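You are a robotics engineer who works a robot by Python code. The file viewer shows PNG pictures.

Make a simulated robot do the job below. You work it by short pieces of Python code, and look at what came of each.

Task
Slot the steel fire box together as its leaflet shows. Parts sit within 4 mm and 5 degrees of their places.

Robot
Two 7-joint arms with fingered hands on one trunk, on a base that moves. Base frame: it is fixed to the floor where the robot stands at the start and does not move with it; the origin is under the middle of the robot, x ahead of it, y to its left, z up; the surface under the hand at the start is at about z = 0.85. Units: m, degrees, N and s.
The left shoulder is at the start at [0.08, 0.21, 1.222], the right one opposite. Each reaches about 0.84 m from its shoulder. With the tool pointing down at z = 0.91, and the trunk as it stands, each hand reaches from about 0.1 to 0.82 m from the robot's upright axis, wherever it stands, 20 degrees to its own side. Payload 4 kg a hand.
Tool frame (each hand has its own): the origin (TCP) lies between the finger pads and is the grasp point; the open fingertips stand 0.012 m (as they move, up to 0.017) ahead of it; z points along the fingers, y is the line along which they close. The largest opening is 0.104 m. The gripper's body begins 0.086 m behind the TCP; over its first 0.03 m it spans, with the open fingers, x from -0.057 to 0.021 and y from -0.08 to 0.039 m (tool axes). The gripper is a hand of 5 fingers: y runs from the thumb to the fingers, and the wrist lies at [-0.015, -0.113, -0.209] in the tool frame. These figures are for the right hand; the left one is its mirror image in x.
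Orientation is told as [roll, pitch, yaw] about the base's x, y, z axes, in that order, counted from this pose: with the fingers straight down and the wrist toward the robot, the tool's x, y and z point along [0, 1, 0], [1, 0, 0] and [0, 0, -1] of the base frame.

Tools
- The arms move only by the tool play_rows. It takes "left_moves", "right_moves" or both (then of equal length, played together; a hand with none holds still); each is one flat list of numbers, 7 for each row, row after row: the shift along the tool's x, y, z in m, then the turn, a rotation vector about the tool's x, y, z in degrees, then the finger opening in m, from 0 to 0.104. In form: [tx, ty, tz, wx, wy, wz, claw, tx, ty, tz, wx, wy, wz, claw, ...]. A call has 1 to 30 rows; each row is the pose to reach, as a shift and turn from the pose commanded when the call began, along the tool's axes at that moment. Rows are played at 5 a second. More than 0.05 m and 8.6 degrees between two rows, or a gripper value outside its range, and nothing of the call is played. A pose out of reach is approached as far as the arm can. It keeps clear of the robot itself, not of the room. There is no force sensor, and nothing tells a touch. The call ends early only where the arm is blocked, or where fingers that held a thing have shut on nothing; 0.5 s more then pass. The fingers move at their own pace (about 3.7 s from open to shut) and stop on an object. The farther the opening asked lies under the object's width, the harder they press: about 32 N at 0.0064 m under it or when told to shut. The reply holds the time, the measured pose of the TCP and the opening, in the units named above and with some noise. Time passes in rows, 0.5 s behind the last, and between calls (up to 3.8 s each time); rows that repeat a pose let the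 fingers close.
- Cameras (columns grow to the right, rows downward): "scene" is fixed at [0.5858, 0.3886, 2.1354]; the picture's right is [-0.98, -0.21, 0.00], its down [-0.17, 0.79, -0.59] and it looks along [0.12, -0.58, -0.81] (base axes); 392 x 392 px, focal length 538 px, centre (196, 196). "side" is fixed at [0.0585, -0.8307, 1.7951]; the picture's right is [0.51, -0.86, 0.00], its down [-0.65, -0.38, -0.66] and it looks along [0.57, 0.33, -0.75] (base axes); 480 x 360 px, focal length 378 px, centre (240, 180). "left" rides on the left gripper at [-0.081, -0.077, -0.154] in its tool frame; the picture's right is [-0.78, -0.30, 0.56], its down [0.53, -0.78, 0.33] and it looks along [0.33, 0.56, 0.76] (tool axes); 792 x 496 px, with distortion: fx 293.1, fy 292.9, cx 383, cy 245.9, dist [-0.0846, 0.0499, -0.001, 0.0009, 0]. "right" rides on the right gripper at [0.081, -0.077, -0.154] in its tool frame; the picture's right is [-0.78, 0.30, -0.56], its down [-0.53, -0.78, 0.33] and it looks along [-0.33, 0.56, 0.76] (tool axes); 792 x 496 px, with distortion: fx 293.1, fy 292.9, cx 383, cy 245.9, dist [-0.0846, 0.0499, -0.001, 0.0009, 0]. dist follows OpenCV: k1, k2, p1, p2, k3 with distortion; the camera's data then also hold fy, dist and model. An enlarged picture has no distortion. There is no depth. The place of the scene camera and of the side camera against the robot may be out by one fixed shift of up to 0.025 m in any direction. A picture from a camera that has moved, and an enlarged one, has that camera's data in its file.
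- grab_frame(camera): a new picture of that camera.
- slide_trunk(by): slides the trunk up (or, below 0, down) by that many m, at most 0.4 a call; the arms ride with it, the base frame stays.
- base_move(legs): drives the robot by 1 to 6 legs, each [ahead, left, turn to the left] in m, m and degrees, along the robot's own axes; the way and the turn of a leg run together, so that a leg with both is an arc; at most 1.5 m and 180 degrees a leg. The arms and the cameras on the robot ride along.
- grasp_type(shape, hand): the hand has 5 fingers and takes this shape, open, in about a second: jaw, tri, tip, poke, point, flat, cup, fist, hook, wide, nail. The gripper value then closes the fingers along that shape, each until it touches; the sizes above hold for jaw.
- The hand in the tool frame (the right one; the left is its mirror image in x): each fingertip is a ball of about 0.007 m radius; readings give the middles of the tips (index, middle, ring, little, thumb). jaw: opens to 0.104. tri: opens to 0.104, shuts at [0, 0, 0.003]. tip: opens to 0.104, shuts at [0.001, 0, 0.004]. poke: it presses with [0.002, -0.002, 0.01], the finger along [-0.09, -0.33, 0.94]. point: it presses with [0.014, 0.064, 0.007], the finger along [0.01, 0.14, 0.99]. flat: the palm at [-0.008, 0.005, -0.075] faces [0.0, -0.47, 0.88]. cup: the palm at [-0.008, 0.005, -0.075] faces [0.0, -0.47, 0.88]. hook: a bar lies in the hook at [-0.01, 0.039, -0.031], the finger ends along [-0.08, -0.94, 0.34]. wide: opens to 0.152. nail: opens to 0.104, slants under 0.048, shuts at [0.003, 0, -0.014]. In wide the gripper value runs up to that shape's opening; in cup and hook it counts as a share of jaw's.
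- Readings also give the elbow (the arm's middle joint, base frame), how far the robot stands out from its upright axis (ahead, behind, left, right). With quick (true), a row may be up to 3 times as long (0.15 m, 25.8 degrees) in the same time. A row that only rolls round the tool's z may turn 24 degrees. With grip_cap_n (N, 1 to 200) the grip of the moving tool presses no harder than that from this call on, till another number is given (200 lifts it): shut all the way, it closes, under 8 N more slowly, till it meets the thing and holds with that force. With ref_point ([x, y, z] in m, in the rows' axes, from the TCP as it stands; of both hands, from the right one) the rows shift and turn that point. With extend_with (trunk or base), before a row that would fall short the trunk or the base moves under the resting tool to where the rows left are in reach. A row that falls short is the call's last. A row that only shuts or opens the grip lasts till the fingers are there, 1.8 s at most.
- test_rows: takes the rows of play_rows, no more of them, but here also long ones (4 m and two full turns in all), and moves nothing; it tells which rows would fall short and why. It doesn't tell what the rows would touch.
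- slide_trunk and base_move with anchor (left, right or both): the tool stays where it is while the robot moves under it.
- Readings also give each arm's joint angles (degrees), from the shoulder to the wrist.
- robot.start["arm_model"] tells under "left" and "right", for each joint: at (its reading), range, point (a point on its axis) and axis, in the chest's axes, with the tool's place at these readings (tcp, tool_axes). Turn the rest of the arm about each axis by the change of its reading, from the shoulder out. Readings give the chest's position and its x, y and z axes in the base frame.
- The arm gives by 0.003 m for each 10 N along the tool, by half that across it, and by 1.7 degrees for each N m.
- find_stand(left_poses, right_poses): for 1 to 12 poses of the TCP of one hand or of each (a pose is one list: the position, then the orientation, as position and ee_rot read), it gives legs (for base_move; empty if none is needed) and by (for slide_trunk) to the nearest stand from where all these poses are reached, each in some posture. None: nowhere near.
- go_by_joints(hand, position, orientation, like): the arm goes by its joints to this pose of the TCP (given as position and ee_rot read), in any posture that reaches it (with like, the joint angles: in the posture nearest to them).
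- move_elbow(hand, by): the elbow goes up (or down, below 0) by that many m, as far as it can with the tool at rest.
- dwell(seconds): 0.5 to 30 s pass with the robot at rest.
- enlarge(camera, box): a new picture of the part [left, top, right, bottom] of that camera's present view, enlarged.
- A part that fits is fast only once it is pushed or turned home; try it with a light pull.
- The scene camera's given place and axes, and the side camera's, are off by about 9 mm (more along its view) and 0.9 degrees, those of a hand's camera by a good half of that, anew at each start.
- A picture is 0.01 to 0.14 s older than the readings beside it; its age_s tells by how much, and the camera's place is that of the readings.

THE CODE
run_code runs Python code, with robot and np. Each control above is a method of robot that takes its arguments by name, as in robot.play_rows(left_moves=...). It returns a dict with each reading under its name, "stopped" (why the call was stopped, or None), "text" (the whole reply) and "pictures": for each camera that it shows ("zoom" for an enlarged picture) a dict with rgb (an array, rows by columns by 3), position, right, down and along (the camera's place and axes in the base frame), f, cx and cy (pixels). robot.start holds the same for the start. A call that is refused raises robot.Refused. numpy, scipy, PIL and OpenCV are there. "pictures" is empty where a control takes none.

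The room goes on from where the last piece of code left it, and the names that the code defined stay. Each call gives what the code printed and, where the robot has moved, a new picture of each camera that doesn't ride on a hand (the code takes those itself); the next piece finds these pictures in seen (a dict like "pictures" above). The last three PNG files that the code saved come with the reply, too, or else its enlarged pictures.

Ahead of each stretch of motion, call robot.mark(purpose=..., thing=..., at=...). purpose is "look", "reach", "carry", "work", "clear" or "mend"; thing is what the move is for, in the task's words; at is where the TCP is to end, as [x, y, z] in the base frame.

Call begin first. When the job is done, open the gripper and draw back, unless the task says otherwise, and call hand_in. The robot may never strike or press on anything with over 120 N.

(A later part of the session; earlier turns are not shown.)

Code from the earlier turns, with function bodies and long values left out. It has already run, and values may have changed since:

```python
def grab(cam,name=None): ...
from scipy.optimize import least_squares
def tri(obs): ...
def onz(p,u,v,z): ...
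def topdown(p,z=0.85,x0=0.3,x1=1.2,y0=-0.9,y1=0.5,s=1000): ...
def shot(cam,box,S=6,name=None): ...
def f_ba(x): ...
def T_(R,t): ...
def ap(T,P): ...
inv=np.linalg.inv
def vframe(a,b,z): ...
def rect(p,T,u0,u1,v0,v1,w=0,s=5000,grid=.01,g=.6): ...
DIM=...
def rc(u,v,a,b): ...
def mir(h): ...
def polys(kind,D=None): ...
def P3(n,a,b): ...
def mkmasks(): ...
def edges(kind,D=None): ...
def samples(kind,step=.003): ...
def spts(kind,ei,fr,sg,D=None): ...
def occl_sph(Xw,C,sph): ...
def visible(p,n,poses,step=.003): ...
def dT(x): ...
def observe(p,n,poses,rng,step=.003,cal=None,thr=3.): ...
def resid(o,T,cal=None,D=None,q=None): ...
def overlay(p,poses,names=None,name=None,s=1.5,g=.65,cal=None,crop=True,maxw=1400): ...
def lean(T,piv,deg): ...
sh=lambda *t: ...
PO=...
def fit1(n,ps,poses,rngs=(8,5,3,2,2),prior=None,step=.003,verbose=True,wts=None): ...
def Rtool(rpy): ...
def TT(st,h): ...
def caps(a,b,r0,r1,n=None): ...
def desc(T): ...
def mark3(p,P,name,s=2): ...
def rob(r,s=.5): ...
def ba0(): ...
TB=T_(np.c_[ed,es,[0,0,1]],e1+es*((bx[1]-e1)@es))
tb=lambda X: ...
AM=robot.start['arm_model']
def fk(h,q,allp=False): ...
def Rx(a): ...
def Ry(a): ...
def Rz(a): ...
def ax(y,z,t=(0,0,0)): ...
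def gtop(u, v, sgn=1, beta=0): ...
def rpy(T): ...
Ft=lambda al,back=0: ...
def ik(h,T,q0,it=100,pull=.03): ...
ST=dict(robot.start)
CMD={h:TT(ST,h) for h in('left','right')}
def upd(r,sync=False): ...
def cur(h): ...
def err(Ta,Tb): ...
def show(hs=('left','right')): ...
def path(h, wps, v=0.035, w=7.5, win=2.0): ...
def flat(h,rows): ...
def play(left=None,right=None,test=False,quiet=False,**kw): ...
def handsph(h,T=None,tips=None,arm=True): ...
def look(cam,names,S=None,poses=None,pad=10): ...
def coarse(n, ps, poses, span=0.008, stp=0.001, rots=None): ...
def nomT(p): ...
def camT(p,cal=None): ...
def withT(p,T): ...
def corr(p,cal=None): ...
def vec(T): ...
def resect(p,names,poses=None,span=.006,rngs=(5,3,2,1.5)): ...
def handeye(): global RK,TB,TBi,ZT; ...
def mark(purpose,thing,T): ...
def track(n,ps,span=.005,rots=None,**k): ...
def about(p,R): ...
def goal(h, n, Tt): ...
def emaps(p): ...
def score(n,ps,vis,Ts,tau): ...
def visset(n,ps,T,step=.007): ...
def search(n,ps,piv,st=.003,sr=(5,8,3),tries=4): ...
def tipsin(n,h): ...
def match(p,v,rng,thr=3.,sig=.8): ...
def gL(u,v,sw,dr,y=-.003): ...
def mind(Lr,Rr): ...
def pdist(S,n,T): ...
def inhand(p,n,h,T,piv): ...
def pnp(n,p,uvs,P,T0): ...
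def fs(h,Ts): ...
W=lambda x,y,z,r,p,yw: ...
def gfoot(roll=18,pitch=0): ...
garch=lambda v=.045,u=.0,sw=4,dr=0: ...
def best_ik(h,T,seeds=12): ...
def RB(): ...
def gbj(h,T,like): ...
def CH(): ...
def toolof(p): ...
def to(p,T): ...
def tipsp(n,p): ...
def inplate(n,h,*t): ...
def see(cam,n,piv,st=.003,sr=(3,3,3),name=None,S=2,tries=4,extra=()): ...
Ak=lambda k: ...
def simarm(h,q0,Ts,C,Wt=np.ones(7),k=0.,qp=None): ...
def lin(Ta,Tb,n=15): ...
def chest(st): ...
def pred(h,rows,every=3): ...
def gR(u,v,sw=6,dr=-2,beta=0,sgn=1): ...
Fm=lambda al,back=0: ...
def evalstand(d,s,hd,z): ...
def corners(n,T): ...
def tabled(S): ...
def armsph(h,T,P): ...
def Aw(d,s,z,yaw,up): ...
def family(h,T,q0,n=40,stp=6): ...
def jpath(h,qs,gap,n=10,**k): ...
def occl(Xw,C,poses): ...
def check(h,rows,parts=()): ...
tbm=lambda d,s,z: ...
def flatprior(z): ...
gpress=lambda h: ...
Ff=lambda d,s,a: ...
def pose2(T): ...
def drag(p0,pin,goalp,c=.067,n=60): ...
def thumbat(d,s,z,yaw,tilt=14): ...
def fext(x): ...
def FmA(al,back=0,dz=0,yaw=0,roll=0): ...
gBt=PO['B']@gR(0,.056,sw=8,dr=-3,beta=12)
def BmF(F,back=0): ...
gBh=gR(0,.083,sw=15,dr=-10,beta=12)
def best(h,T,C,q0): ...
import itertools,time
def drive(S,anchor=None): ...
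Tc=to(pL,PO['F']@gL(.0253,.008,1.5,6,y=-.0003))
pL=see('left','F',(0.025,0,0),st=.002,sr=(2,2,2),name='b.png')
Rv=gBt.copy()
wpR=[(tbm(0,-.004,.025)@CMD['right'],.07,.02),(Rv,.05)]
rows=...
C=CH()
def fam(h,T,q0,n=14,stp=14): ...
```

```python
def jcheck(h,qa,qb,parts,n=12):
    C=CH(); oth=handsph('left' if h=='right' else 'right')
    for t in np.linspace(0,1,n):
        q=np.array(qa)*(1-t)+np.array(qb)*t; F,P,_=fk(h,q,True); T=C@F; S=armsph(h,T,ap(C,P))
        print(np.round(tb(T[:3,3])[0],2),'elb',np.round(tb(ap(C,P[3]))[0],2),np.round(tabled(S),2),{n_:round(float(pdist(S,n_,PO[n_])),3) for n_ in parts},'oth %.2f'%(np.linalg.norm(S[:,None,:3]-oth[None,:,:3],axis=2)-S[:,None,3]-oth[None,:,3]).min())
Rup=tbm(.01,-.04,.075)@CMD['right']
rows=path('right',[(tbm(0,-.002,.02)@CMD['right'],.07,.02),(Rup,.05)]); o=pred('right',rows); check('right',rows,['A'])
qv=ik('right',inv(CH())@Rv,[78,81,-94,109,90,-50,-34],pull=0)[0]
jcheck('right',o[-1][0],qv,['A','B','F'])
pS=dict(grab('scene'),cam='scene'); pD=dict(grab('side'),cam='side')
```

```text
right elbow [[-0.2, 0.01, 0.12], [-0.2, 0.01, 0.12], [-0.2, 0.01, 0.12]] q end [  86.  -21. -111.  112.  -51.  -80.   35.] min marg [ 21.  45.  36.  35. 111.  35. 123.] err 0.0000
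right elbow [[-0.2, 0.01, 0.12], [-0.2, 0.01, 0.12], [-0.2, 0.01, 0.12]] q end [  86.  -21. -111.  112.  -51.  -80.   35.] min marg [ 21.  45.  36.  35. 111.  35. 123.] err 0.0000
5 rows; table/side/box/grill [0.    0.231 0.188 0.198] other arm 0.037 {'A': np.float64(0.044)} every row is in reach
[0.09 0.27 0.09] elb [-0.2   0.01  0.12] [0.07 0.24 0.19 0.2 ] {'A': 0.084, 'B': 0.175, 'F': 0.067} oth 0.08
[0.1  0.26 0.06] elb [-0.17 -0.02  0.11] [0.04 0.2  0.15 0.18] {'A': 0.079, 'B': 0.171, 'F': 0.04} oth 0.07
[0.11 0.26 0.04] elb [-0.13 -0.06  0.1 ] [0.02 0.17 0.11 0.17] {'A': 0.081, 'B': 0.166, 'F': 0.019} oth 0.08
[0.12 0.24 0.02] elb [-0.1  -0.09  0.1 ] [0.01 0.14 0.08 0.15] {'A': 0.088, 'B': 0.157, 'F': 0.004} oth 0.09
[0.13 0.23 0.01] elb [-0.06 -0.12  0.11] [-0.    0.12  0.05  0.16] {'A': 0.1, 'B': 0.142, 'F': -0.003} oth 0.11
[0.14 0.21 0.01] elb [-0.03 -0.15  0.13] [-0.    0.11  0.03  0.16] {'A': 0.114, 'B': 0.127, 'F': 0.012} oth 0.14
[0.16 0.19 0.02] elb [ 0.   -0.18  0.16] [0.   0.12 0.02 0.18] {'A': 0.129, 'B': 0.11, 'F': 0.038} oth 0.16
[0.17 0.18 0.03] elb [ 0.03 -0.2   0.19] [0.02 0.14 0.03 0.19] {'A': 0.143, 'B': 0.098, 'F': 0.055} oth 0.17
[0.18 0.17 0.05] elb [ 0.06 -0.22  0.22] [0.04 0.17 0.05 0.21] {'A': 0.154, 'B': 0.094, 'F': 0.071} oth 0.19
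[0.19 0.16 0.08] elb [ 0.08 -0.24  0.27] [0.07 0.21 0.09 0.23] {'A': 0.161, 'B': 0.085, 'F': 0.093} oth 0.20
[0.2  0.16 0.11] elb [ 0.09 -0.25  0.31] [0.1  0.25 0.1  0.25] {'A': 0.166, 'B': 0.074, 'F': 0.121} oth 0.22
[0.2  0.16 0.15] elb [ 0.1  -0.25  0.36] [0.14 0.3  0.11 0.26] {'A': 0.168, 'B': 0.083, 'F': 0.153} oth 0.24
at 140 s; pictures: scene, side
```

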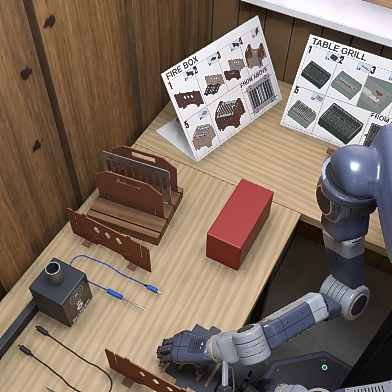

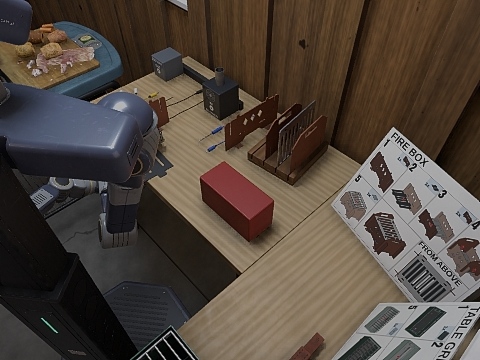

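```python
def viaR(d,s,z,f):
    T=lin(CMD['right'],Rv,21)[int(round(f*20))].copy(); T[:3,3]=ap(TB,[d,s,z])[0]; return T
rg=np.array(AM['right']['range']); res=[]
for d,s,z,f in itertools.product((.10,.16,.22),(.09,.14,.19),(.06,.11,.16),(0,.25,.5)):
    rows=path('right',[(tbm(0,-.002,.02)@CMD['right'],.05,.02),(viaR(d,s,z,f),.05),(Rv,.05)])
    o=simarm('right',ST['right_joint angles'],[T for T,g_ in rows],C)
    mm=np.min([np.minimum(q-rg[:,0],rg[:,1]-q) for q,P,e in o]); cl=np.min([tabled(armsph('right',T,oo[1]))[1:3] for (T,g_),oo in zip(rows,o)])
    res.append((d,s,z,f,round(mm),round(cl,3),np.round(tb(o[-1][1][3])[0],2).tolist(),round(max(e for q,P,e in o),3)))
for r in sorted(res,key=lambda r:-r[4]+r[7]*1000)[:15]: print(r)
```

```text
(0.16, 0.19, 0.06, 0, 22, np.float64(0.031), [0.08, -0.23, 0.26], np.float64(0.0))
(0.1, 0.19, 0.06, 0.5, 21, np.float64(0.031), [0.1, -0.25, 0.34], np.float64(0.0))
(0.1, 0.19, 0.06, 0.25, 20, np.float64(0.03), [0.1, -0.25, 0.35], np.float64(0.0))
(0.1, 0.19, 0.06, 0, 19, np.float64(0.025), [0.1, -0.25, 0.35], np.float64(0.0))
(0.16, 0.19, 0.06, 0.25, 19, np.float64(0.032), [0.08, -0.23, 0.27], np.float64(0.0))
(0.16, 0.19, 0.06, 0.5, 19, np.float64(0.034), [0.08, -0.23, 0.26], np.float64(0.0))
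(0.1, 0.19, 0.11, 0, 16, np.float64(0.026), [0.07, -0.21, 0.23], np.float64(0.0))
(0.1, 0.19, 0.11, 0.5, 16, np.float64(0.028), [0.07, -0.21, 0.23], np.float64(0.0))
(0.16, 0.14, 0.11, 0, 16, np.float64(0.039), [0.08, -0.22, 0.25], np.float64(0.0))
(0.1, 0.14, 0.06, 0, 15, np.float64(0.028), [0.11, -0.24, 0.45], np.float64(0.0))
(0.1, 0.14, 0.06, 0.25, 15, np.float64(0.032), [0.11, -0.23, 0.47], np.float64(0.0))
(0.1, 0.14, 0.06, 0.5, 15, np.float64(0.031), [0.12, -0.23, 0.47], np.float64(0.0))
(0.1, 0.19, 0.11, 0.25, 15, np.float64(0.027), [0.07, -0.21, 0.24], np.float64(0.0))
(0.16, 0.14, 0.06, 0, 14, np.float64(0.049), [0.1, -0.25, 0.36], np.float64(0.0))
(0.16, 0.14, 0.06, 0.5, 14, np.float64(0.041), [0.11, -0.25, 0.38], np.float64(0.0))
at 140 s; pictures: none, as the robot has not moved
```

```python
rows=path('right',[(tbm(0,-.002,.018)@CMD['right'],.07,.02),(viaR(.115,.185,.06,.3),.06),(Rv,.05)]); c,t_=check('right',rows,['A','B'])
if 'every row' in t_ and c[1:].min()>.02:
    mark('clear','floor plate',Rv); play(right=rows)
    grab('right','a.png')
```

```text
right elbow [[-0.19, 0.01, 0.12], [-0.01, -0.16, 0.14], [0.06, -0.24, 0.25], [0.1, -0.25, 0.34], [0.1, -0.25, 0.34]] q end [ 79.  79. -93. 109.  88. -52. -34.] min marg [ 21.  45.  29.  21.  76.  34. 123.] err 0.0000
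14 rows; table/side/box/grill [0.    0.112 0.034 0.168] other arm 0.037 {'A': np.float64(0.044), 'B': np.float64(0.083)} every row is in reach
t 143.8 stopped None chest [0.2464, -0.1867, 1.2534] [0.2464, -0.185, 24.1]
right tb [0.201  0.1585 0.1497] rot [-12.4, -1.5, 81.6] gap 0.0503 err [ 1.  -1.5 -0.3  0.3 -0.1  0.1] q [79.0, 75.0, -89.9, 109.8, 85.2, -56.0, -33.8] elb [ 0.1  -0.25  0.32]
at 144 s; pictures: scene, side, a.png
```

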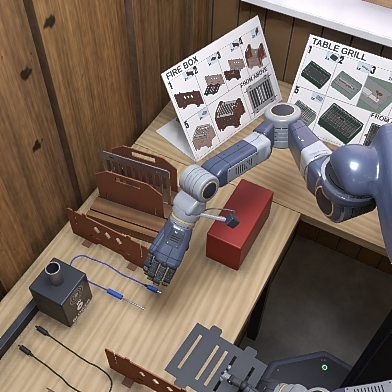

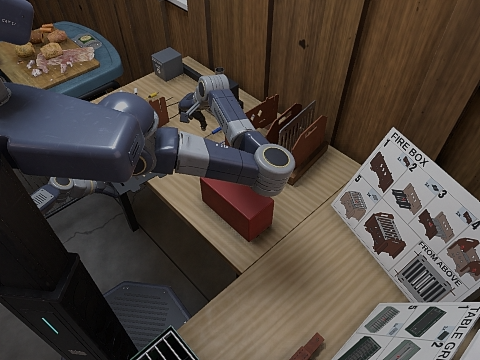

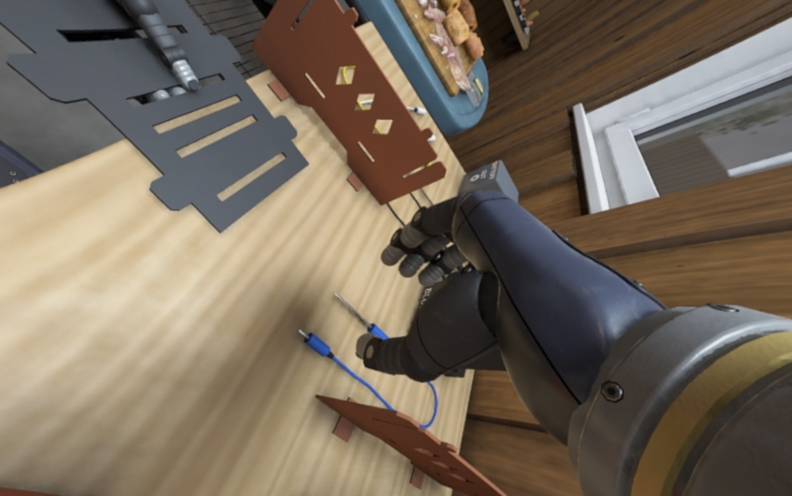

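```python
L0_=CMD['left']; F0=PO['F'].copy(); G0=inv(PO['F'])@toolof(pL)
rows=path('left',[(tbm(-.001,0,.022)@L0_@Rx(3),0,.007),(tbm(.002,0,.045)@L0_@Rx(3),0,.012),(tbm(.025,0,.068)@L0_@Rx(3),0,.012)]); c,t_=check('left',rows,['A'])
mark('carry','floor plate',rows[-1][0]); play(left=rows)
PO['F']=tbm(.025,0,.068)@F0
pL=see('left','F',(0.025,0,0),st=.003,sr=(4,4,3),name='b.png'); print(ST['left_fingertips']); FL_=PO['F'].copy()
pR=see('right','F',(0.025,0,0),st=.003,sr=(1,1,1),name='a.png',extra=['A'])
```

```text
left elbow [[-0.48, 0.12, 0.16], [-0.49, 0.11, 0.17], [-0.47, 0.11, 0.16], [-0.46, 0.11, 0.16]] q end [ 27. -35. -37. 111.  34. -40. 113.] min marg [ 80.  30. 110.  36. 116.  75.  59.] err 0.0000
10 rows; table/side/box/grill [0.001 0.344 0.237 0.309] other arm 0.190 {'A': np.float64(0.081)} every row is in reach
t 146.7 stopped None chest [0.2467, -0.1866, 1.2539] [0.2464, -0.185, 24.1]
left tb [0.0105 0.2749 0.0654] rot [-170.6, 81.0, -9.9] gap 0.0 err [ 0.1 -1.2 -1.   0.   0.2  0.4] q [25.3, -34.8, -36.2, 111.6, 33.3, -38.4, 114.3] elb [-0.47  0.11  0.17]
F scores [0.14] F [('left', 420, 0.14)]
F vs guess [-0.41  0.36 -0.76 -4.98  0.78 -3.45] | pos [0.0381 0.2658 0.0684] yaw 172.32 uz 0.27 wz -85.04 vz -4.95
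tips in F [[25.9, 13.6, 3.1], [23.8, -3.6, 5.2], [27.5, -18.9, 5.2], [39.2, -34.5, 7.8], [28.8, 7.9, -7.0]]
  tcp in F [29.56  7.35 -0.33] x [-0.067 -0.992  0.11 ] z [-0.985  0.048 -0.166]
[[-0.0056, 0.0047, 0.0033], [0.0118, 0.005, 0.0042], [0.0268, 0.0026, -0.0001], [0.0418, 0.0014, -0.0128], [-0.0012, -0.0064, 0.0019]]
F scores [0.13] F [('right', 584, 0.17)]
F vs guess [ 1.47 -1.6  -1.85  0.25  0.04  0.05] | pos [0.0396 0.2642 0.0666] yaw 172.37 uz 0.35 wz -85.28 vz -4.71
tips in F [[-162.9, -61.8, -72.1], [-179.0, -57.2, -77.5], [-193.5, -53.3, -83.7], [-205.2, -50.7, -100.3], [-185.9, -123.1, -68.4]]
  tcp in F [-176.85  -91.56  -75.04] x [ 0.946 -0.223  0.237] z [-0.205  0.155  0.966]
at 147 s; pictures: scene, side, b.png, a.png
```

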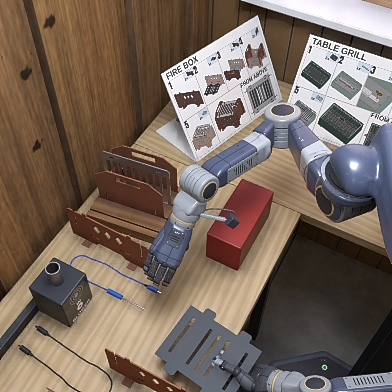

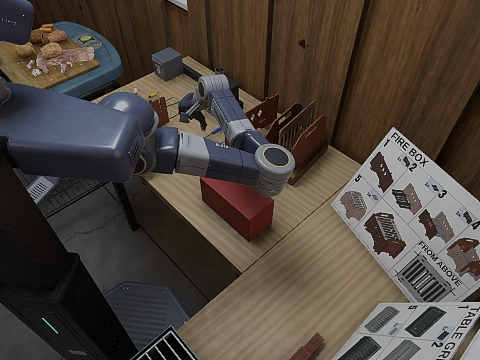

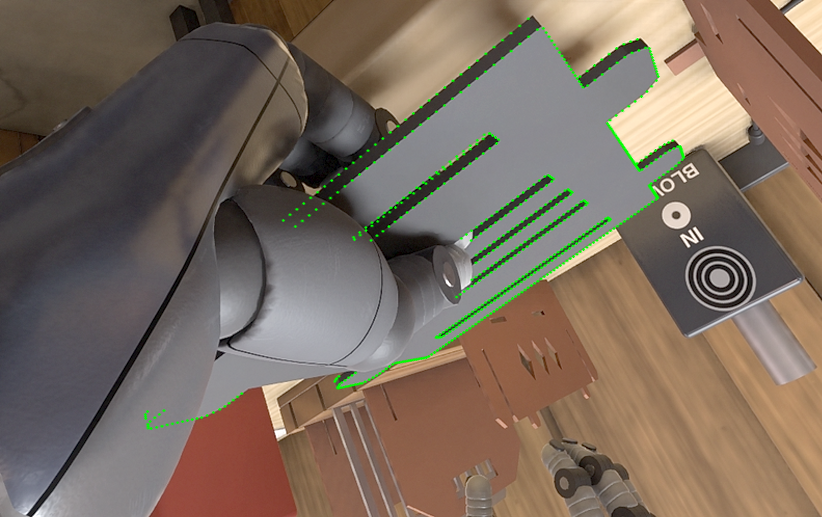

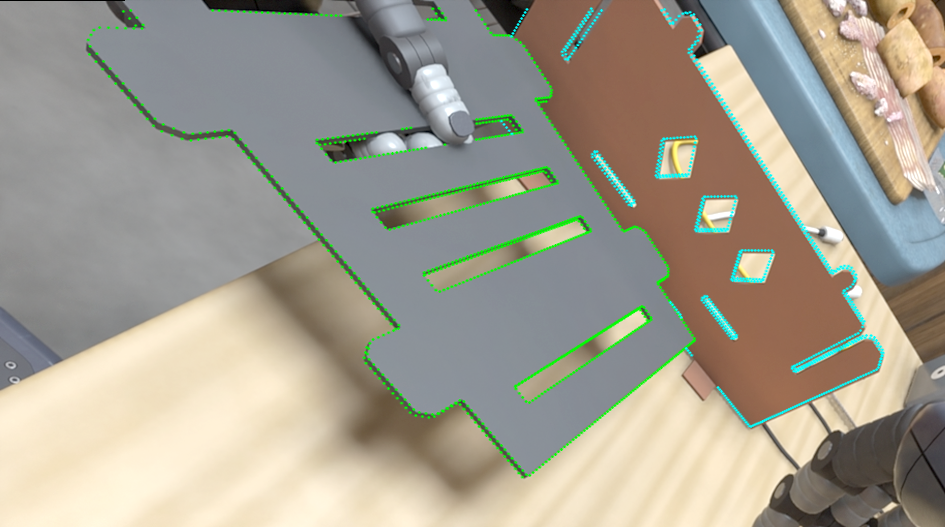

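```python
GF=inv(FL_)@toolof(pL)
for al in(8,10,12,14): print(al,round(tabled(handsph('left',FmA(al)@GF,arm=False))[0]+.002,4))
print(DIM)
```

```text
8 -0.0016
10 0.0013
12 0.0042
14 0.0071
{'t': 3.0, 'sL': 130.0, 'sH': 122.0, 'sx': 105.0, 'sw': 4.0, 'sd': 62.0, 'pg': 70.0, 'pw': 12.0, 'ph': 11.0, 'tv': 39.5, 'th': 5.0, 'tl': 33.0, 'tu': 50.0, 'dv': 82.0, 'dh': 18.0, 'dw': 11.0, 'du': 35.0, 'ar': 15.0, 'fL': 101.0, 'fH': 72.5, 'ft': 17.5, 'fw': 30.0, 'fs': 8.0, 'fv': 50.0, 'eL': 100.0, 'eH': 165.0, 'es': 135.0, 'et': 60.0, 'ex': 75.0, 'ed': 62.0, 'hw': 36.0, 'h0': 134.0, 'h1': 152.0, 'gL': 101.0, 'gH': 90.0, 'gp': 21.0, 'gs': 14.0, 'gv': 60.0, 'ghl': 14.0, 'ghw': 4.5, 'gc': 5.0}
at 147 s; pictures: none, as the robot has not moved
```

```python
def bundle(ps,free,fixed,rngs=(5,3,2,1.5),pri=(.003,.01),verbose=True):
    for p in ps: p['fix']=camT(p); p.setdefault('nom',p['fix'].copy())
    for rng in rngs:
        ob=[(i,observe(p,n,PO,rng)) for i,p in enumerate(ps) for n in list(free)+list(fixed)]; ob=[(i,o) for i,o in ob if len(o['w'])>3]
        Tc=[p['fix'] for p in ps]; Tn={n:PO[n] for n in list(free)+list(fixed)}; k=len(ps)
        def un(x):
            x=x.reshape(-1,6); po=dict(Tn); po.update({n:Tn[n]@dT(x[k+j]) for j,n in enumerate(free)}); return [Tc[i]@dT(x[i]) for i in range(k)],po
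        def f(x):
            cs,po=un(x); r=[resid(o,po[o['name']],q=withT(ps[i],cs[i])) for i,o in ob]
            r+=[err(cs[i],ps[i]['nom'])/np.r_[[pri[0]*1000]*3,[np.degrees(pri[1])]*3] for i in range(k)]
            return np.concatenate(r+[x/.05])
        s=least_squares(f,np.zeros(6*(k+len(free))),loss='cauchy',f_scale=max(.4,rng/5),x_scale=.001); cs,po=un(s.x)
        for p,c in zip(ps,cs): p['fix']=c
        for n in free: PO[n]=po[n]
    if verbose: print([(ps[i]['cam'],o['name'],len(o['w']),round(float(np.median(abs(resid(o,PO[o['name']])/o['w']))),2)) for i,o in ob],[np.round(err(p['fix'],p['nom']),1).tolist() for p in ps])
def tabs(n,side):
    # tab corners (tip and root) in the side plate's frame: u, height over slot centre, w
    X=inv(PO[n])@PO['F']
    for nm,v in(('tip',.09),('root',.0725)):
        P=ap(X,[[u,side*v,0] for u in(.05,-.05)]); P[:,1]-=.0395; print(' ',n,nm,np.round(P*1000,2).tolist())
    print('  tilt %.1f'%np.degrees(np.arcsin(X[1,1]*side)))
def anchor_on(p,n,st=.003):
    keep=PO[n].copy(); p['nom']=camT(p); air=p.get('air'); p['air']=False
    search(n,[p],(0,.06,0),st=st,sr=(.5,.5,.5)); p['fix']=keep@inv(PO[n])@camT(p); PO[n]=keep; p['air']=air
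pR=look('right',['F','A'],S=3,pad=30); anchor_on(pR,'A'); PO['F']=pR['fix']@inv(pR['nom'])@PO['F']; bundle([pR],['F'],['A']); tabs('A',1)
Ft=FmA(13,.024); Tt=goal('left','F',Ft); mid=lin(CMD['left'],Tt,3)[1]; mid=tbm(.005,-.004,.003)@mid
rows=path('left',[(mid,0,.01),(Tt,0,.008)],w=2,win=3); c,t_=check('left',rows,['A'])
Gc=inv(CMD['left'])@PO['F']; print('tab gap',[round(float(ap(inv(PO['A'])@T@Gc,[[.06,.09,0],[-.06,.09,0]])[:,2].min()),4) for T,g_ in rows])
```

```text
A scores [0.16] A [('right', 433, 0.17)]
A vs guess [ 1.62 -1.26  0.32  0.14  0.07  0.06] | pos [0.1092 0.3823 0.0003] yaw 0.00 uz -0.08 wz -0.12 vz 89.86
[('right', 'F', 619, 0.18), ('right', 'A', 434, 0.17)] [[-1.6, 2.5, 0.5, -0.2, -0.0, -0.0]]
  A tip [[-107.39, 19.61, 22.46], [-8.27, 19.16, 35.73]]
  A root [[-109.7, 21.09, 39.75], [-10.58, 20.64, 53.02]]
  tilt -4.8
left elbow [[-0.47, 0.11, 0.16], [-0.44, 0.12, 0.15], [-0.41, 0.12, 0.14], [-0.4, 0.12, 0.14]] q end [ 48. -29. -61. 101.  21. -37. 134.] min marg [ 59.  32.  86.  36. 131.  76.  38.] err 0.0000
11 rows; table/side/box/grill [0.009 0.346 0.231 0.314] other arm 0.139 {'A': np.float64(0.062)} every row is in reach
tab gap [0.0209, 0.0204, 0.0197, 0.0188, 0.0179, 0.0169, 0.0152, 0.013, 0.0107, 0.0093, 0.0088]
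at 147 s; pictures: scene, side, 705_zoom.png, 706_zoom.png, 707_zoom.png
```

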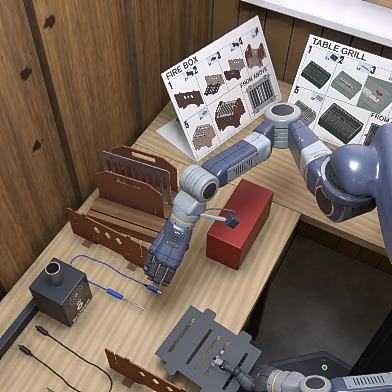

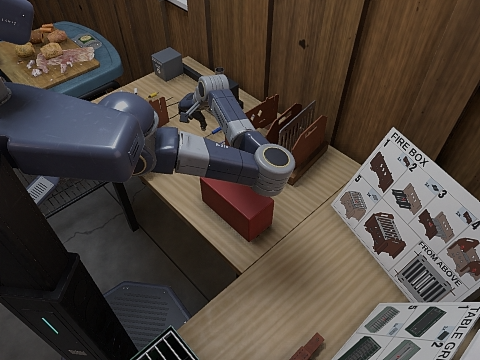

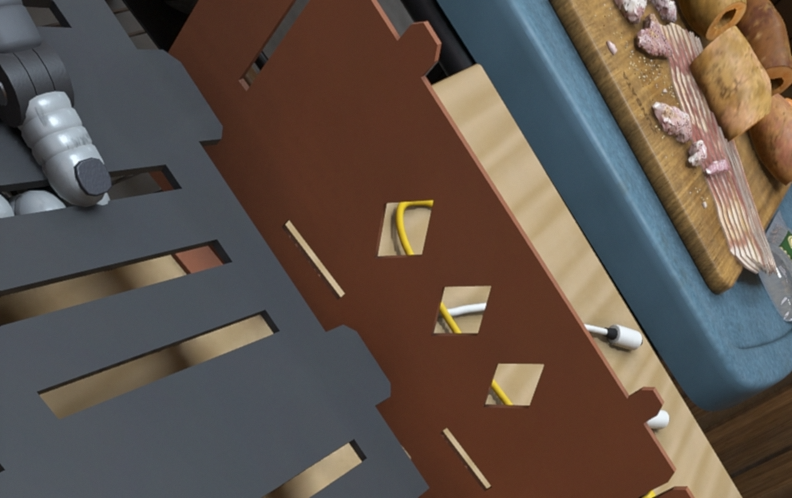

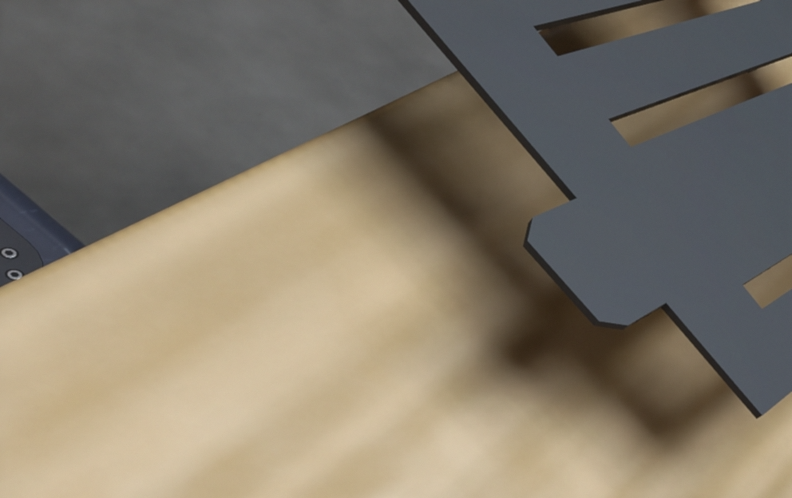

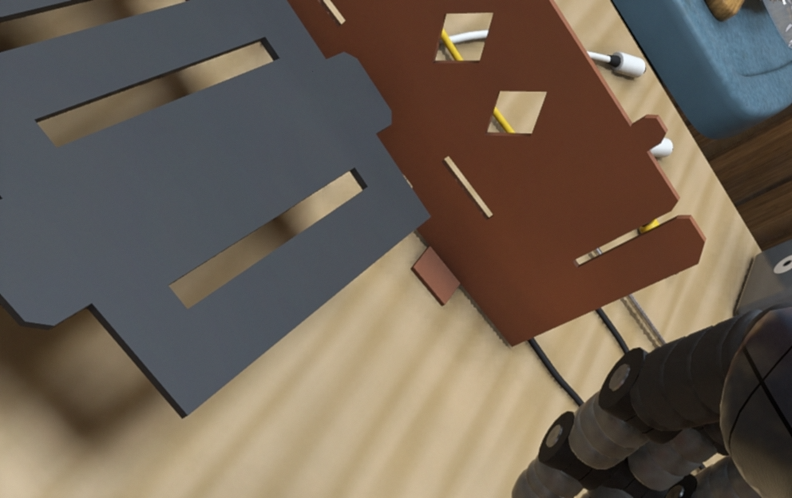

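```python
mark('carry','floor plate',Tt); play(left=rows)
def meas(Fguess,name='a.png'):
    global pR,pL
    PO['F']=Fguess
    pL=see('left','F',(0.025,0,0),st=.002,sr=(3,2,3),name='b.png',extra=['A']); FLc=inv(camT(pL))@PO['F']
    pR=look('right',['F','A'],S=3,pad=25); anchor_on(pR,'A'); search('F',[pR],(0,0,0),st=.003,sr=(1,1,1)); bundle([pR],['F'],['A'],rngs=(3,2,1.5)); tabs('A',1)
    pL['nom']=camT(pL); pL['fix']=PO['F']@inv(FLc); pL['air']=False
    bundle([pR,pL],['F'],['A'],rngs=(3,2,1.5)); tabs('A',1)
    overlay(pR,PO,['F','A'],name,s=1,crop=False,maxw=1200)
meas(Ft)
```

```text
t 149.5 stopped None chest [0.2463, -0.1859, 1.2528] [0.2464, -0.185, 24.1]
left tb [0.081  0.294  0.0578] rot [142.9, 79.1, -48.5] gap 0.0 err [ 1.9  0.3 -2.8  0.1  0.1  0. ] q [42.0, -24.6, -59.0, 101.2, 18.5, -34.8, 141.5] elb [-0.42  0.14  0.13]
F scores [0.11] F [('left', 439, 0.12)]
F vs guess [0.94 1.6  1.93 1.66 0.11 1.56] | pos [0.1084 0.2887 0.0637] yaw -178.49 uz 0.09 wz -78.64 vz -11.36
tips in F [[26.5, 14.7, 3.7], [24.2, -2.1, 4.6], [29.1, -21.0, 6.1], [41.3, -34.0, 6.4], [28.8, 7.4, -6.8]]
  tcp in F [29.66  6.72 -0.12] x [-0.033 -0.996  0.084] z [-0.987  0.019 -0.162]
A scores [0.16] A [('right', 384, 0.16)]
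A vs guess [ 1.65 -1.19  0.3   0.13  0.06  0.04] | pos [0.1092 0.3823 0.0003] yaw -0.02 uz -0.07 wz -0.11 vz 89.87
F scores [0.14] F [('right', 625, 0.19)]
F vs guess [ 0.04 -0.33 -2.81  0.03  0.13 -0.04] | pos [0.1085 0.2884 0.0609] yaw -178.53 uz 0.22 wz -78.67 vz -11.32
[('right', 'F', 627, 0.18), ('right', 'A', 399, 0.16)] [[-1.5, 2.6, 0.8, -0.2, -0.0, -0.0]]
  A tip [[-51.42, 3.92, 8.35], [48.54, 3.53, 5.67]]
  A root [[-50.95, 7.37, 25.5], [49.02, 6.98, 22.82]]
  tilt -11.4
[('right', 'F', 625, 0.19), ('right', 'A', 399, 0.17), ('left', 'F', 393, 0.12), ('left', 'A', 444, 0.14)] [[-1.2, 2.5, 0.7, -0.2, 0.0, 0.0], [0.2, -0.4, -2.3, 0.0, 0.2, 0.0]]
  A tip [[-51.41, 3.92, 8.29], [48.56, 3.48, 5.54]]
  A root [[-50.92, 7.36, 25.45], [49.04, 6.92, 22.69]]
  tilt -11.3
at 150 s; pictures: scene, side, b.png, a.png
```

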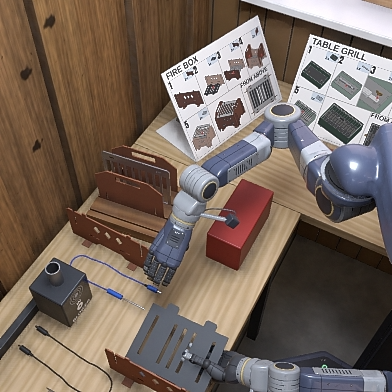

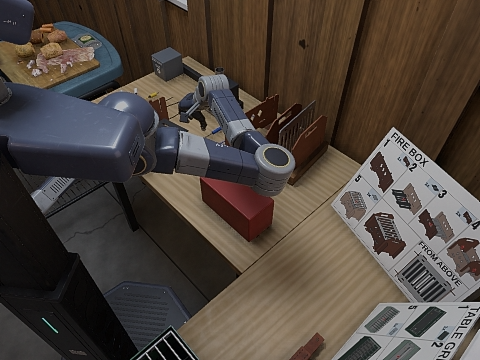

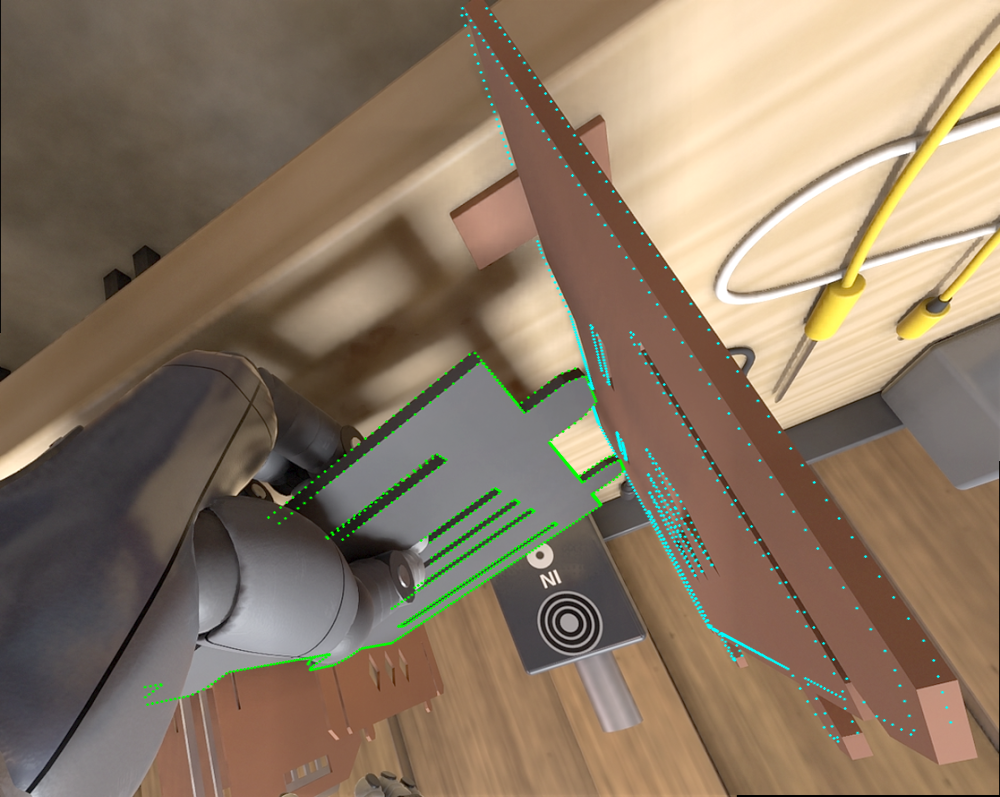

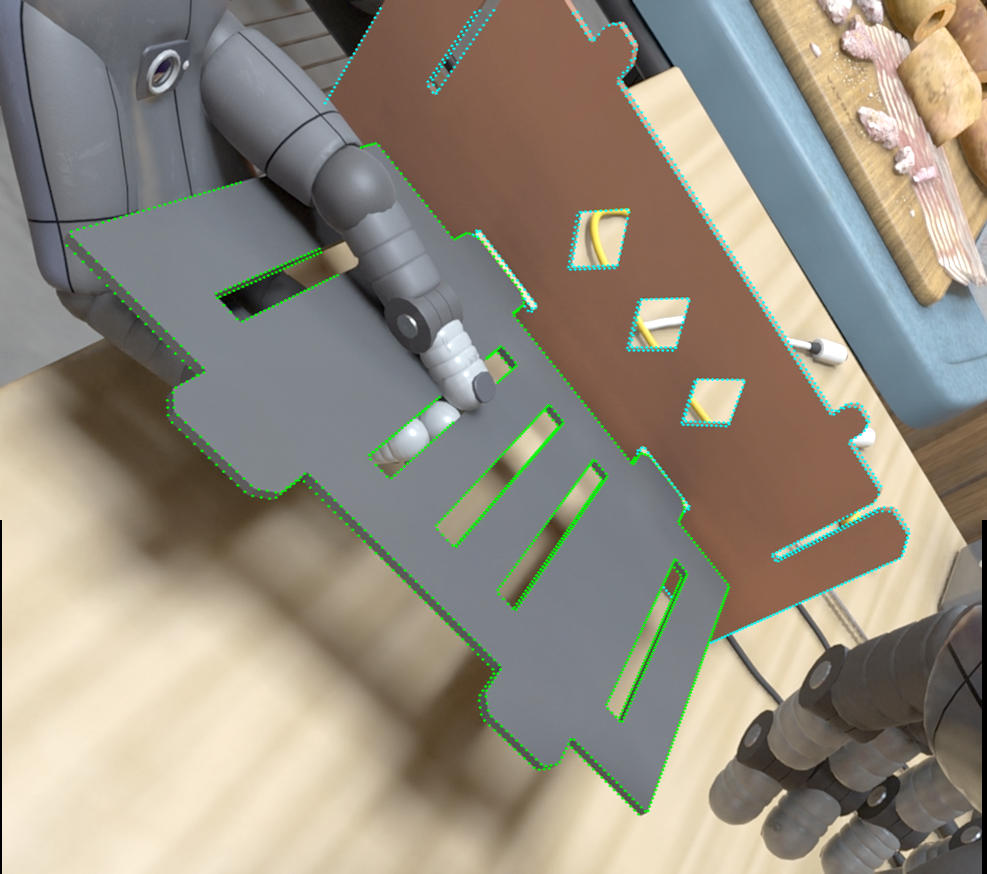

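```python
Ft=FmA(12,.0180,dz=-.0001); Tt=goal('left','F',Ft)
rows=path('left',[(Tt,0,.002)],w=1,win=2); mark('carry','floor plate',Tt); play(left=rows); meas(Ft)
```

```text
t 150.7 stopped None chest [0.2462, -0.1858, 1.2528] [0.2464, -0.185, 24.1]
left tb [0.0791 0.2988 0.057 ] rot [141.5, 78.5, -51.2] gap 0.0 err [ 1.   0.1 -1.2  0.2  0.1  0.3] q [40.2, -22.4, -57.0, 100.9, 22.7, -35.8, 139.9] elb [-0.42  0.16  0.13]
F scores [0.08] F [('left', 411, 0.13)]
F vs guess [-1.53 -0.39  2.57 -1.16  0.   -0.46] | pos [0.106  0.2922 0.0613] yaw 179.49 uz -0.00 wz -76.82 vz -13.18
tips in F [[26.4, 13.3, 3.0], [24.7, -2.3, 5.2], [29.0, -20.7, 6.2], [40.0, -35.2, 7.8], [28.8, 6.3, -7.8]]
  tcp in F [29.96  6.95 -0.62] x [-0.047 -0.994  0.104] z [-0.985  0.029 -0.169]
A scores [0.17] A [('right', 399, 0.16)]
A vs guess [ 1.59 -1.09  0.3   0.19  0.06  0.04] | pos [0.1092 0.3824 0.0003] yaw -0.01 uz -0.07 wz -0.17 vz 89.81
F scores [0.12] F [('right', 637, 0.17)]
F vs guess [ 1.69 -0.58 -2.31  0.05  0.07 -0.05] | pos [0.1077 0.2916 0.059 ] yaw 179.44 uz 0.07 wz -76.88 vz -13.12
[('right', 'F', 637, 0.18), ('right', 'A', 418, 0.17)] [[-1.6, 2.1, 0.2, -0.1, -0.0, -0.0]]
  A tip [[-49.07, -0.82, 3.78], [50.92, -0.93, 4.65]]
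  A root [[-49.22, 3.11, 20.83], [50.78, 3.0, 21.7]]
  tilt -13.0
[('right', 'F', 636, 0.18), ('right', 'A', 421, 0.18), ('left', 'F', 387, 0.12), ('left', 'A', 427, 0.19)] [[-1.4, 2.6, 0.7, -0.2, -0.0, -0.0], [1.8, -0.9, -2.1, 0.1, 0.0, -0.0]]
  A tip [[-49.06, -0.91, 3.71], [50.93, -1.03, 4.57]]
  A root [[-49.2, 3.06, 20.75], [50.79, 2.94, 21.62]]
  tilt -13.1
at 151 s; pictures: scene, side, b.png, a.png
```

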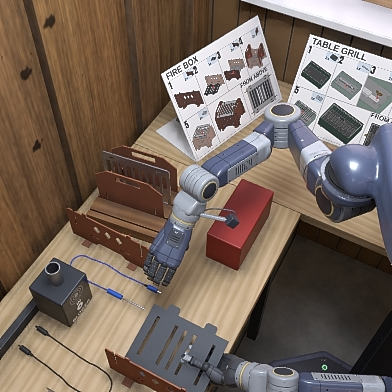

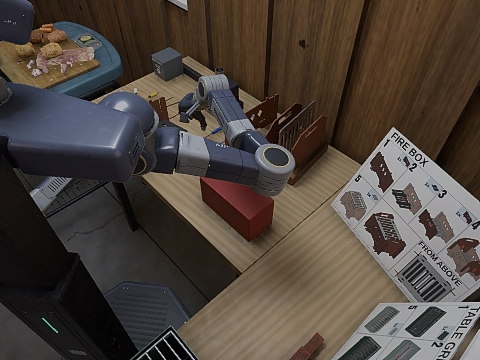

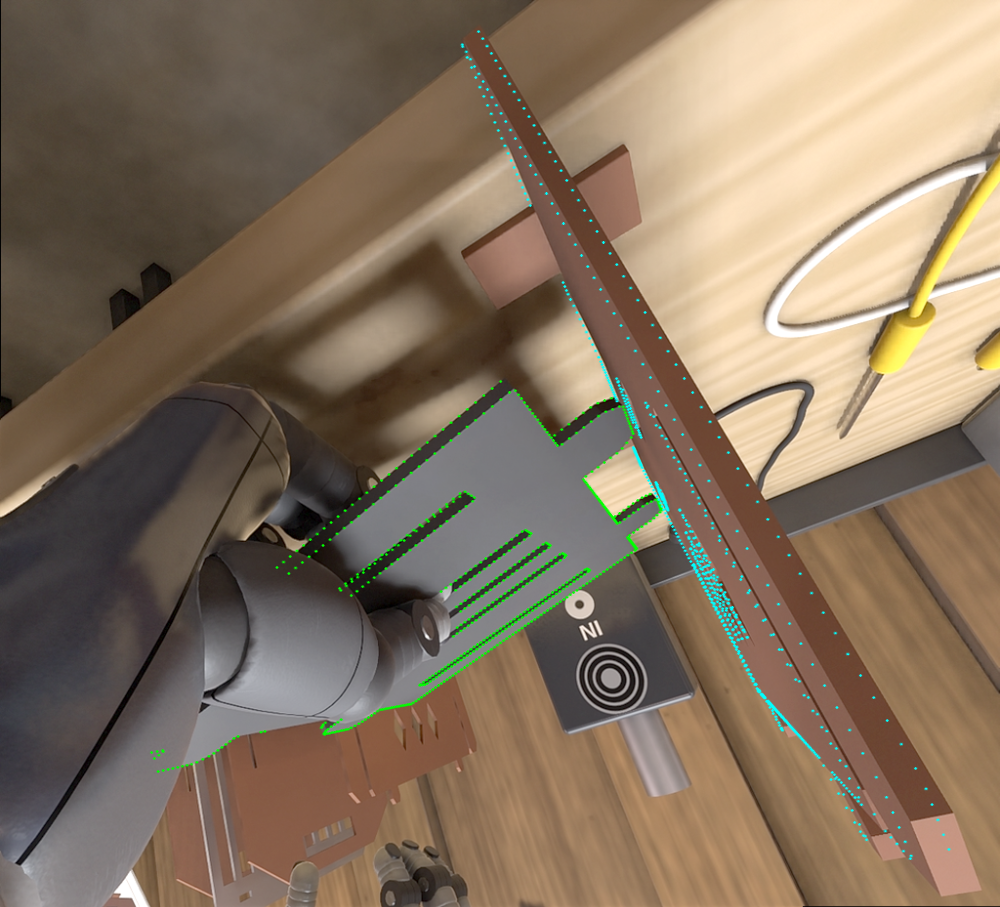

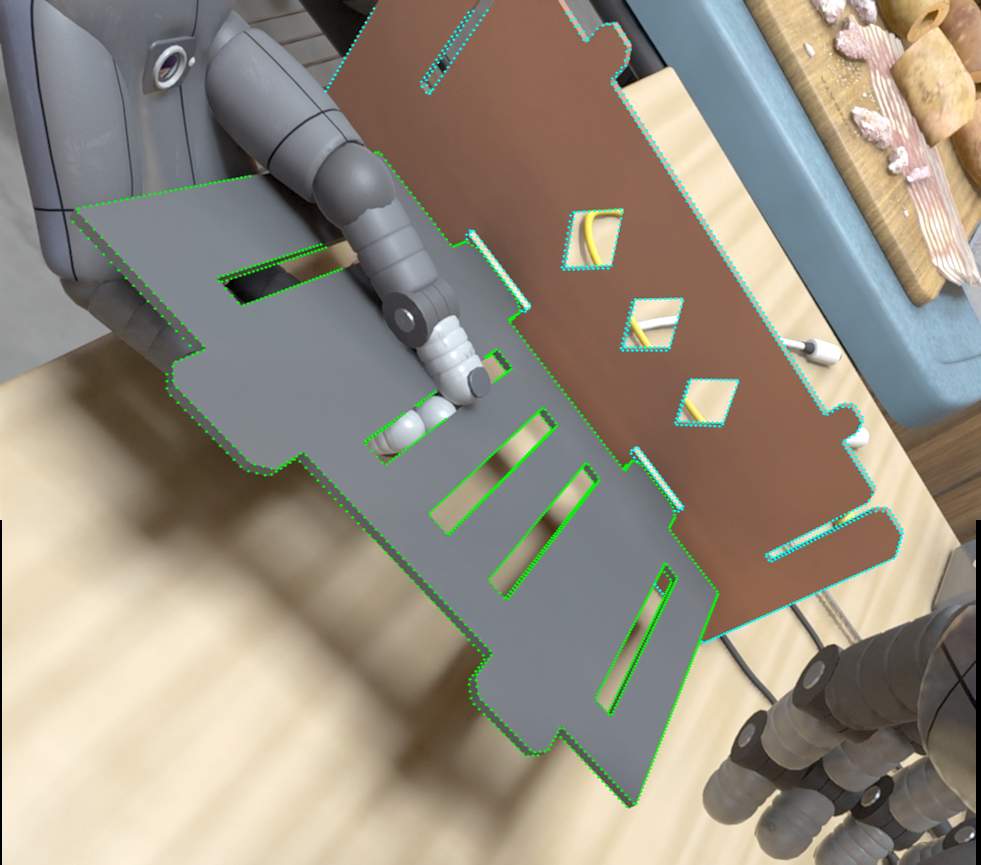

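```python
L1_=tbm(-.0005,.001,.0008)@CMD['left']; L2_=tbm(-.0007,.0066,.0002)@CMD['left']; Gc=inv(CMD['left'])@PO['F']
rows=path('left',[(L1_,0,.001),(L2_,0,.0015)],win=1); mark('work','floor plate',L2_); play(left=rows); meas(L2_@Gc)
```

```text
t 152.3 stopped None chest [0.2463, -0.1858, 1.2528] [0.2464, -0.185, 24.1]
left tb [0.0785 0.3053 0.0569] rot [141.5, 78.5, -51.2] gap 0.0 err [ 1.   0.1 -1.5  0.2  0.1  0.3] q [40.0, -21.6, -56.0, 101.0, 24.0, -36.4, 139.3] elb [-0.42  0.16  0.13]
F scores [0.11] F [('left', 393, 0.13)]
F vs guess [-0.49  2.17  2.05  0.38 -0.27  0.24] | pos [0.1065 0.3005 0.0612] yaw 179.69 uz -0.20 wz -77.26 vz -12.73
tips in F [[26.3, 13.1, 3.1], [24.5, -1.2, 5.3], [29.0, -20.9, 6.1], [40.0, -35.4, 7.6], [29.4, 7.3, -7.2]]
  tcp in F [29.84  6.78 -0.55] x [-0.043 -0.994  0.097] z [-0.986  0.027 -0.164]
A scores [0.16] A [('right', 375, 0.18)]
A vs guess [ 1.66 -1.12  0.32  0.19  0.07  0.04] | pos [0.1092 0.3824 0.0003] yaw -0.02 uz -0.08 wz -0.17 vz 89.81
F scores [0.16] F [('right', 616, 0.19)]
F vs guess [-0.15 -1.85 -2.63 -0.02  0.04  0.03] | pos [0.1064 0.2987 0.0586] yaw 179.72 uz -0.16 wz -77.25 vz -12.75
[('right', 'F', 616, 0.19), ('right', 'A', 399, 0.18)] [[-1.6, 2.5, 0.6, -0.2, -0.0, -0.0]]
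  A tip [[-50.72, -0.92, -3.12], [49.27, -0.64, -2.73]]
  A root [[-50.8, 2.93, 13.95], [49.2, 3.21, 14.34]]
  tilt -12.7
[('right', 'F', 617, 0.19), ('right', 'A', 400, 0.17), ('left', 'F', 352, 0.13), ('left', 'A', 395, 0.27)] [[-1.5, 2.7, 0.7, -0.2, -0.0, -0.0], [-0.5, -1.8, -2.7, 0.0, 0.0, 0.1]]
  A tip [[-50.72, -1.01, -3.27], [49.28, -0.73, -2.89]]
  A root [[-50.8, 2.84, 13.8], [49.2, 3.12, 14.18]]
  tilt -12.7
at 152 s; pictures: scene, side, b.png, a.png
```

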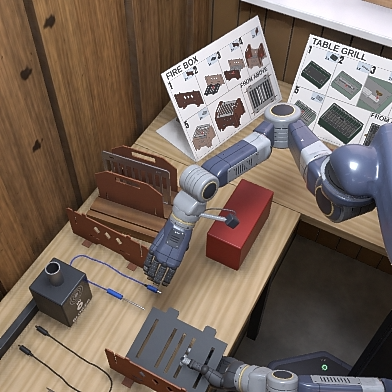

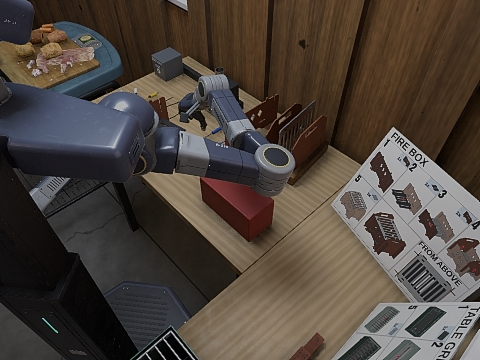

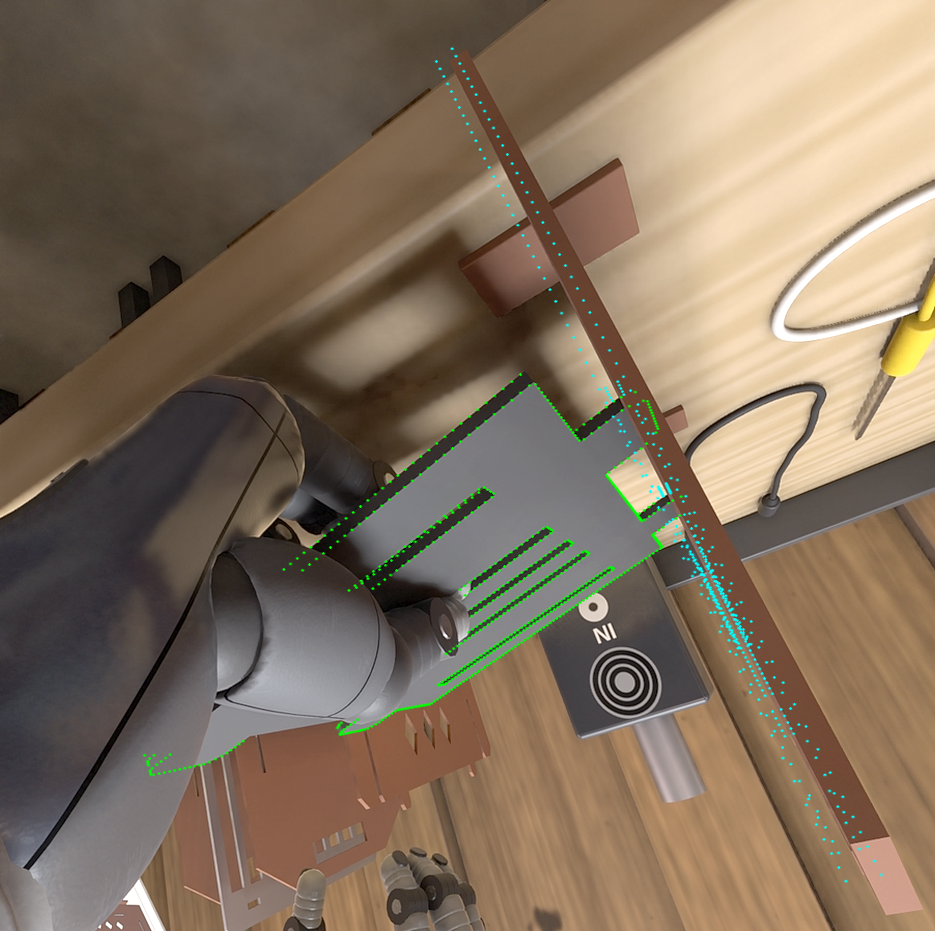

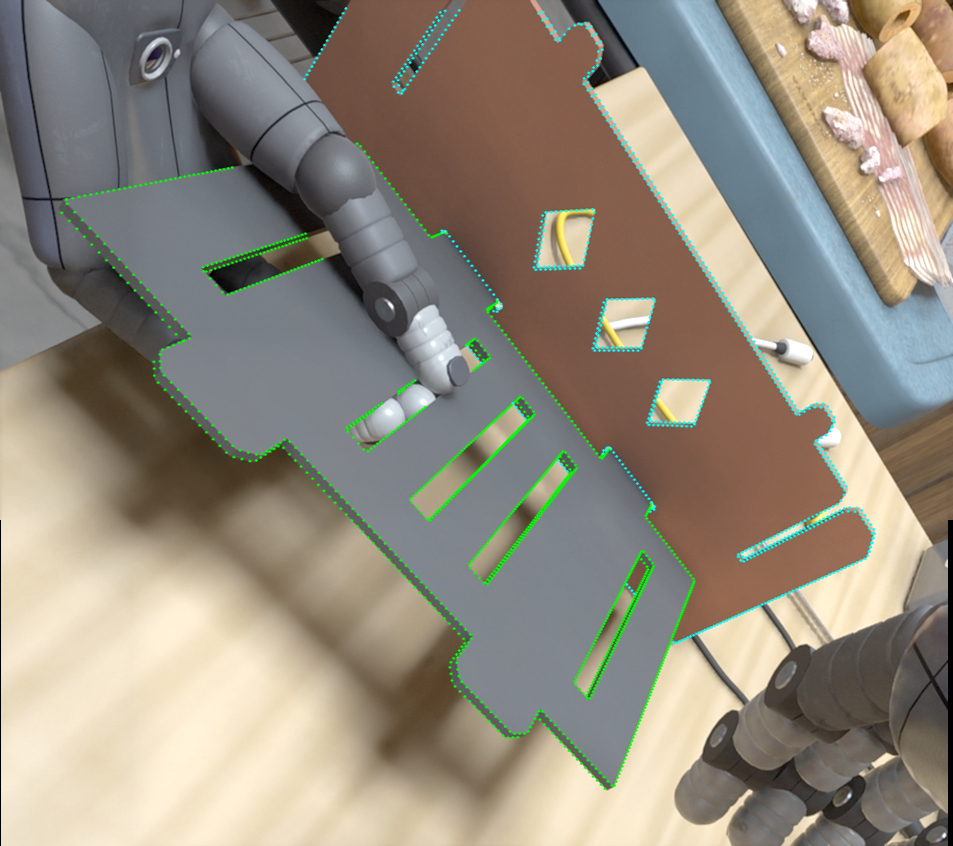

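```python
Ft=FmA(12.7,-.0003,dz=-.0002); Tt=goal('left','F',Ft)
rows=path('left',[(Tt,0,.003)],win=1.5); mark('work','floor plate',Tt); play(left=rows); meas(Ft)
print('knuckles',tabled(handsph('left',PO['F']@inv(PO['F'])@toolof(pL),arm=False))[0]+.002)
```

```text
t 153.8 stopped None chest [0.2463, -0.1858, 1.2528] [0.2464, -0.185, 24.1]
left tb [0.0798 0.3182 0.0548] rot [140.1, 78.3, -52.4] gap 0.0 err [ 1.3  1.3 -1.  -0.1 -0.1  0.2] q [40.7, -19.4, -56.0, 100.2, 25.9, -37.4, 139.4] elb [-0.41  0.17  0.12]
F scores [0.13] F [('left', 344, 0.13)]
F vs guess [ 2.08  0.54  3.32 -0.27  0.4  -0.01] | pos [0.1096 0.3112 0.0591] yaw 179.94 uz 0.40 wz -77.00 vz -12.99
tips in F [[26.9, 13.4, 2.8], [25.0, -3.3, 4.1], [29.9, -20.6, 5.8], [41.0, -35.1, 7.4], [30.0, 6.8, -6.9]]
  tcp in F [30.56  7.06 -0.78] x [-0.037 -0.995  0.095] z [-0.985  0.02  -0.171]
A scores [0.16] A [('right', 364, 0.17)]
A vs guess [ 1.65 -1.21  0.38  0.17  0.08  0.06] | pos [0.1092 0.3823 0.0004] yaw 0.01 uz -0.08 wz -0.15 vz 89.83
F scores [0.17] F [('right', 585, 0.22)]
F vs guess [-0.6  -0.71 -2.88  0.08 -0.03 -0.  ] | pos [0.109  0.3105 0.0562] yaw 179.93 uz 0.38 wz -77.09 vz -12.91
[('right', 'F', 583, 0.22), ('right', 'A', 386, 0.17)] [[-1.8, 2.5, 0.4, -0.1, -0.0, -0.1]]
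  A tip [[-48.63, -3.05, -14.7], [51.37, -3.7, -14.69]]
  A root [[-48.61, 0.84, 2.36], [51.39, 0.19, 2.37]]
  tilt -12.9
[('right', 'F', 586, 0.22), ('right', 'A', 385, 0.16), ('left', 'F', 298, 0.12), ('left', 'A', 369, 0.18)] [[-1.4, 2.5, 0.5, -0.2, -0.0, -0.0], [-0.7, -0.9, -2.8, 0.1, -0.0, 0.1]]
  A tip [[-48.64, -3.02, -14.66], [51.35, -3.73, -14.74]]
  A root [[-48.6, 0.88, 2.4], [51.4, 0.17, 2.32]]
  tilt -12.9
knuckles 0.005938658993124634
at 154 s; pictures: scene, side, b.png, a.png
```

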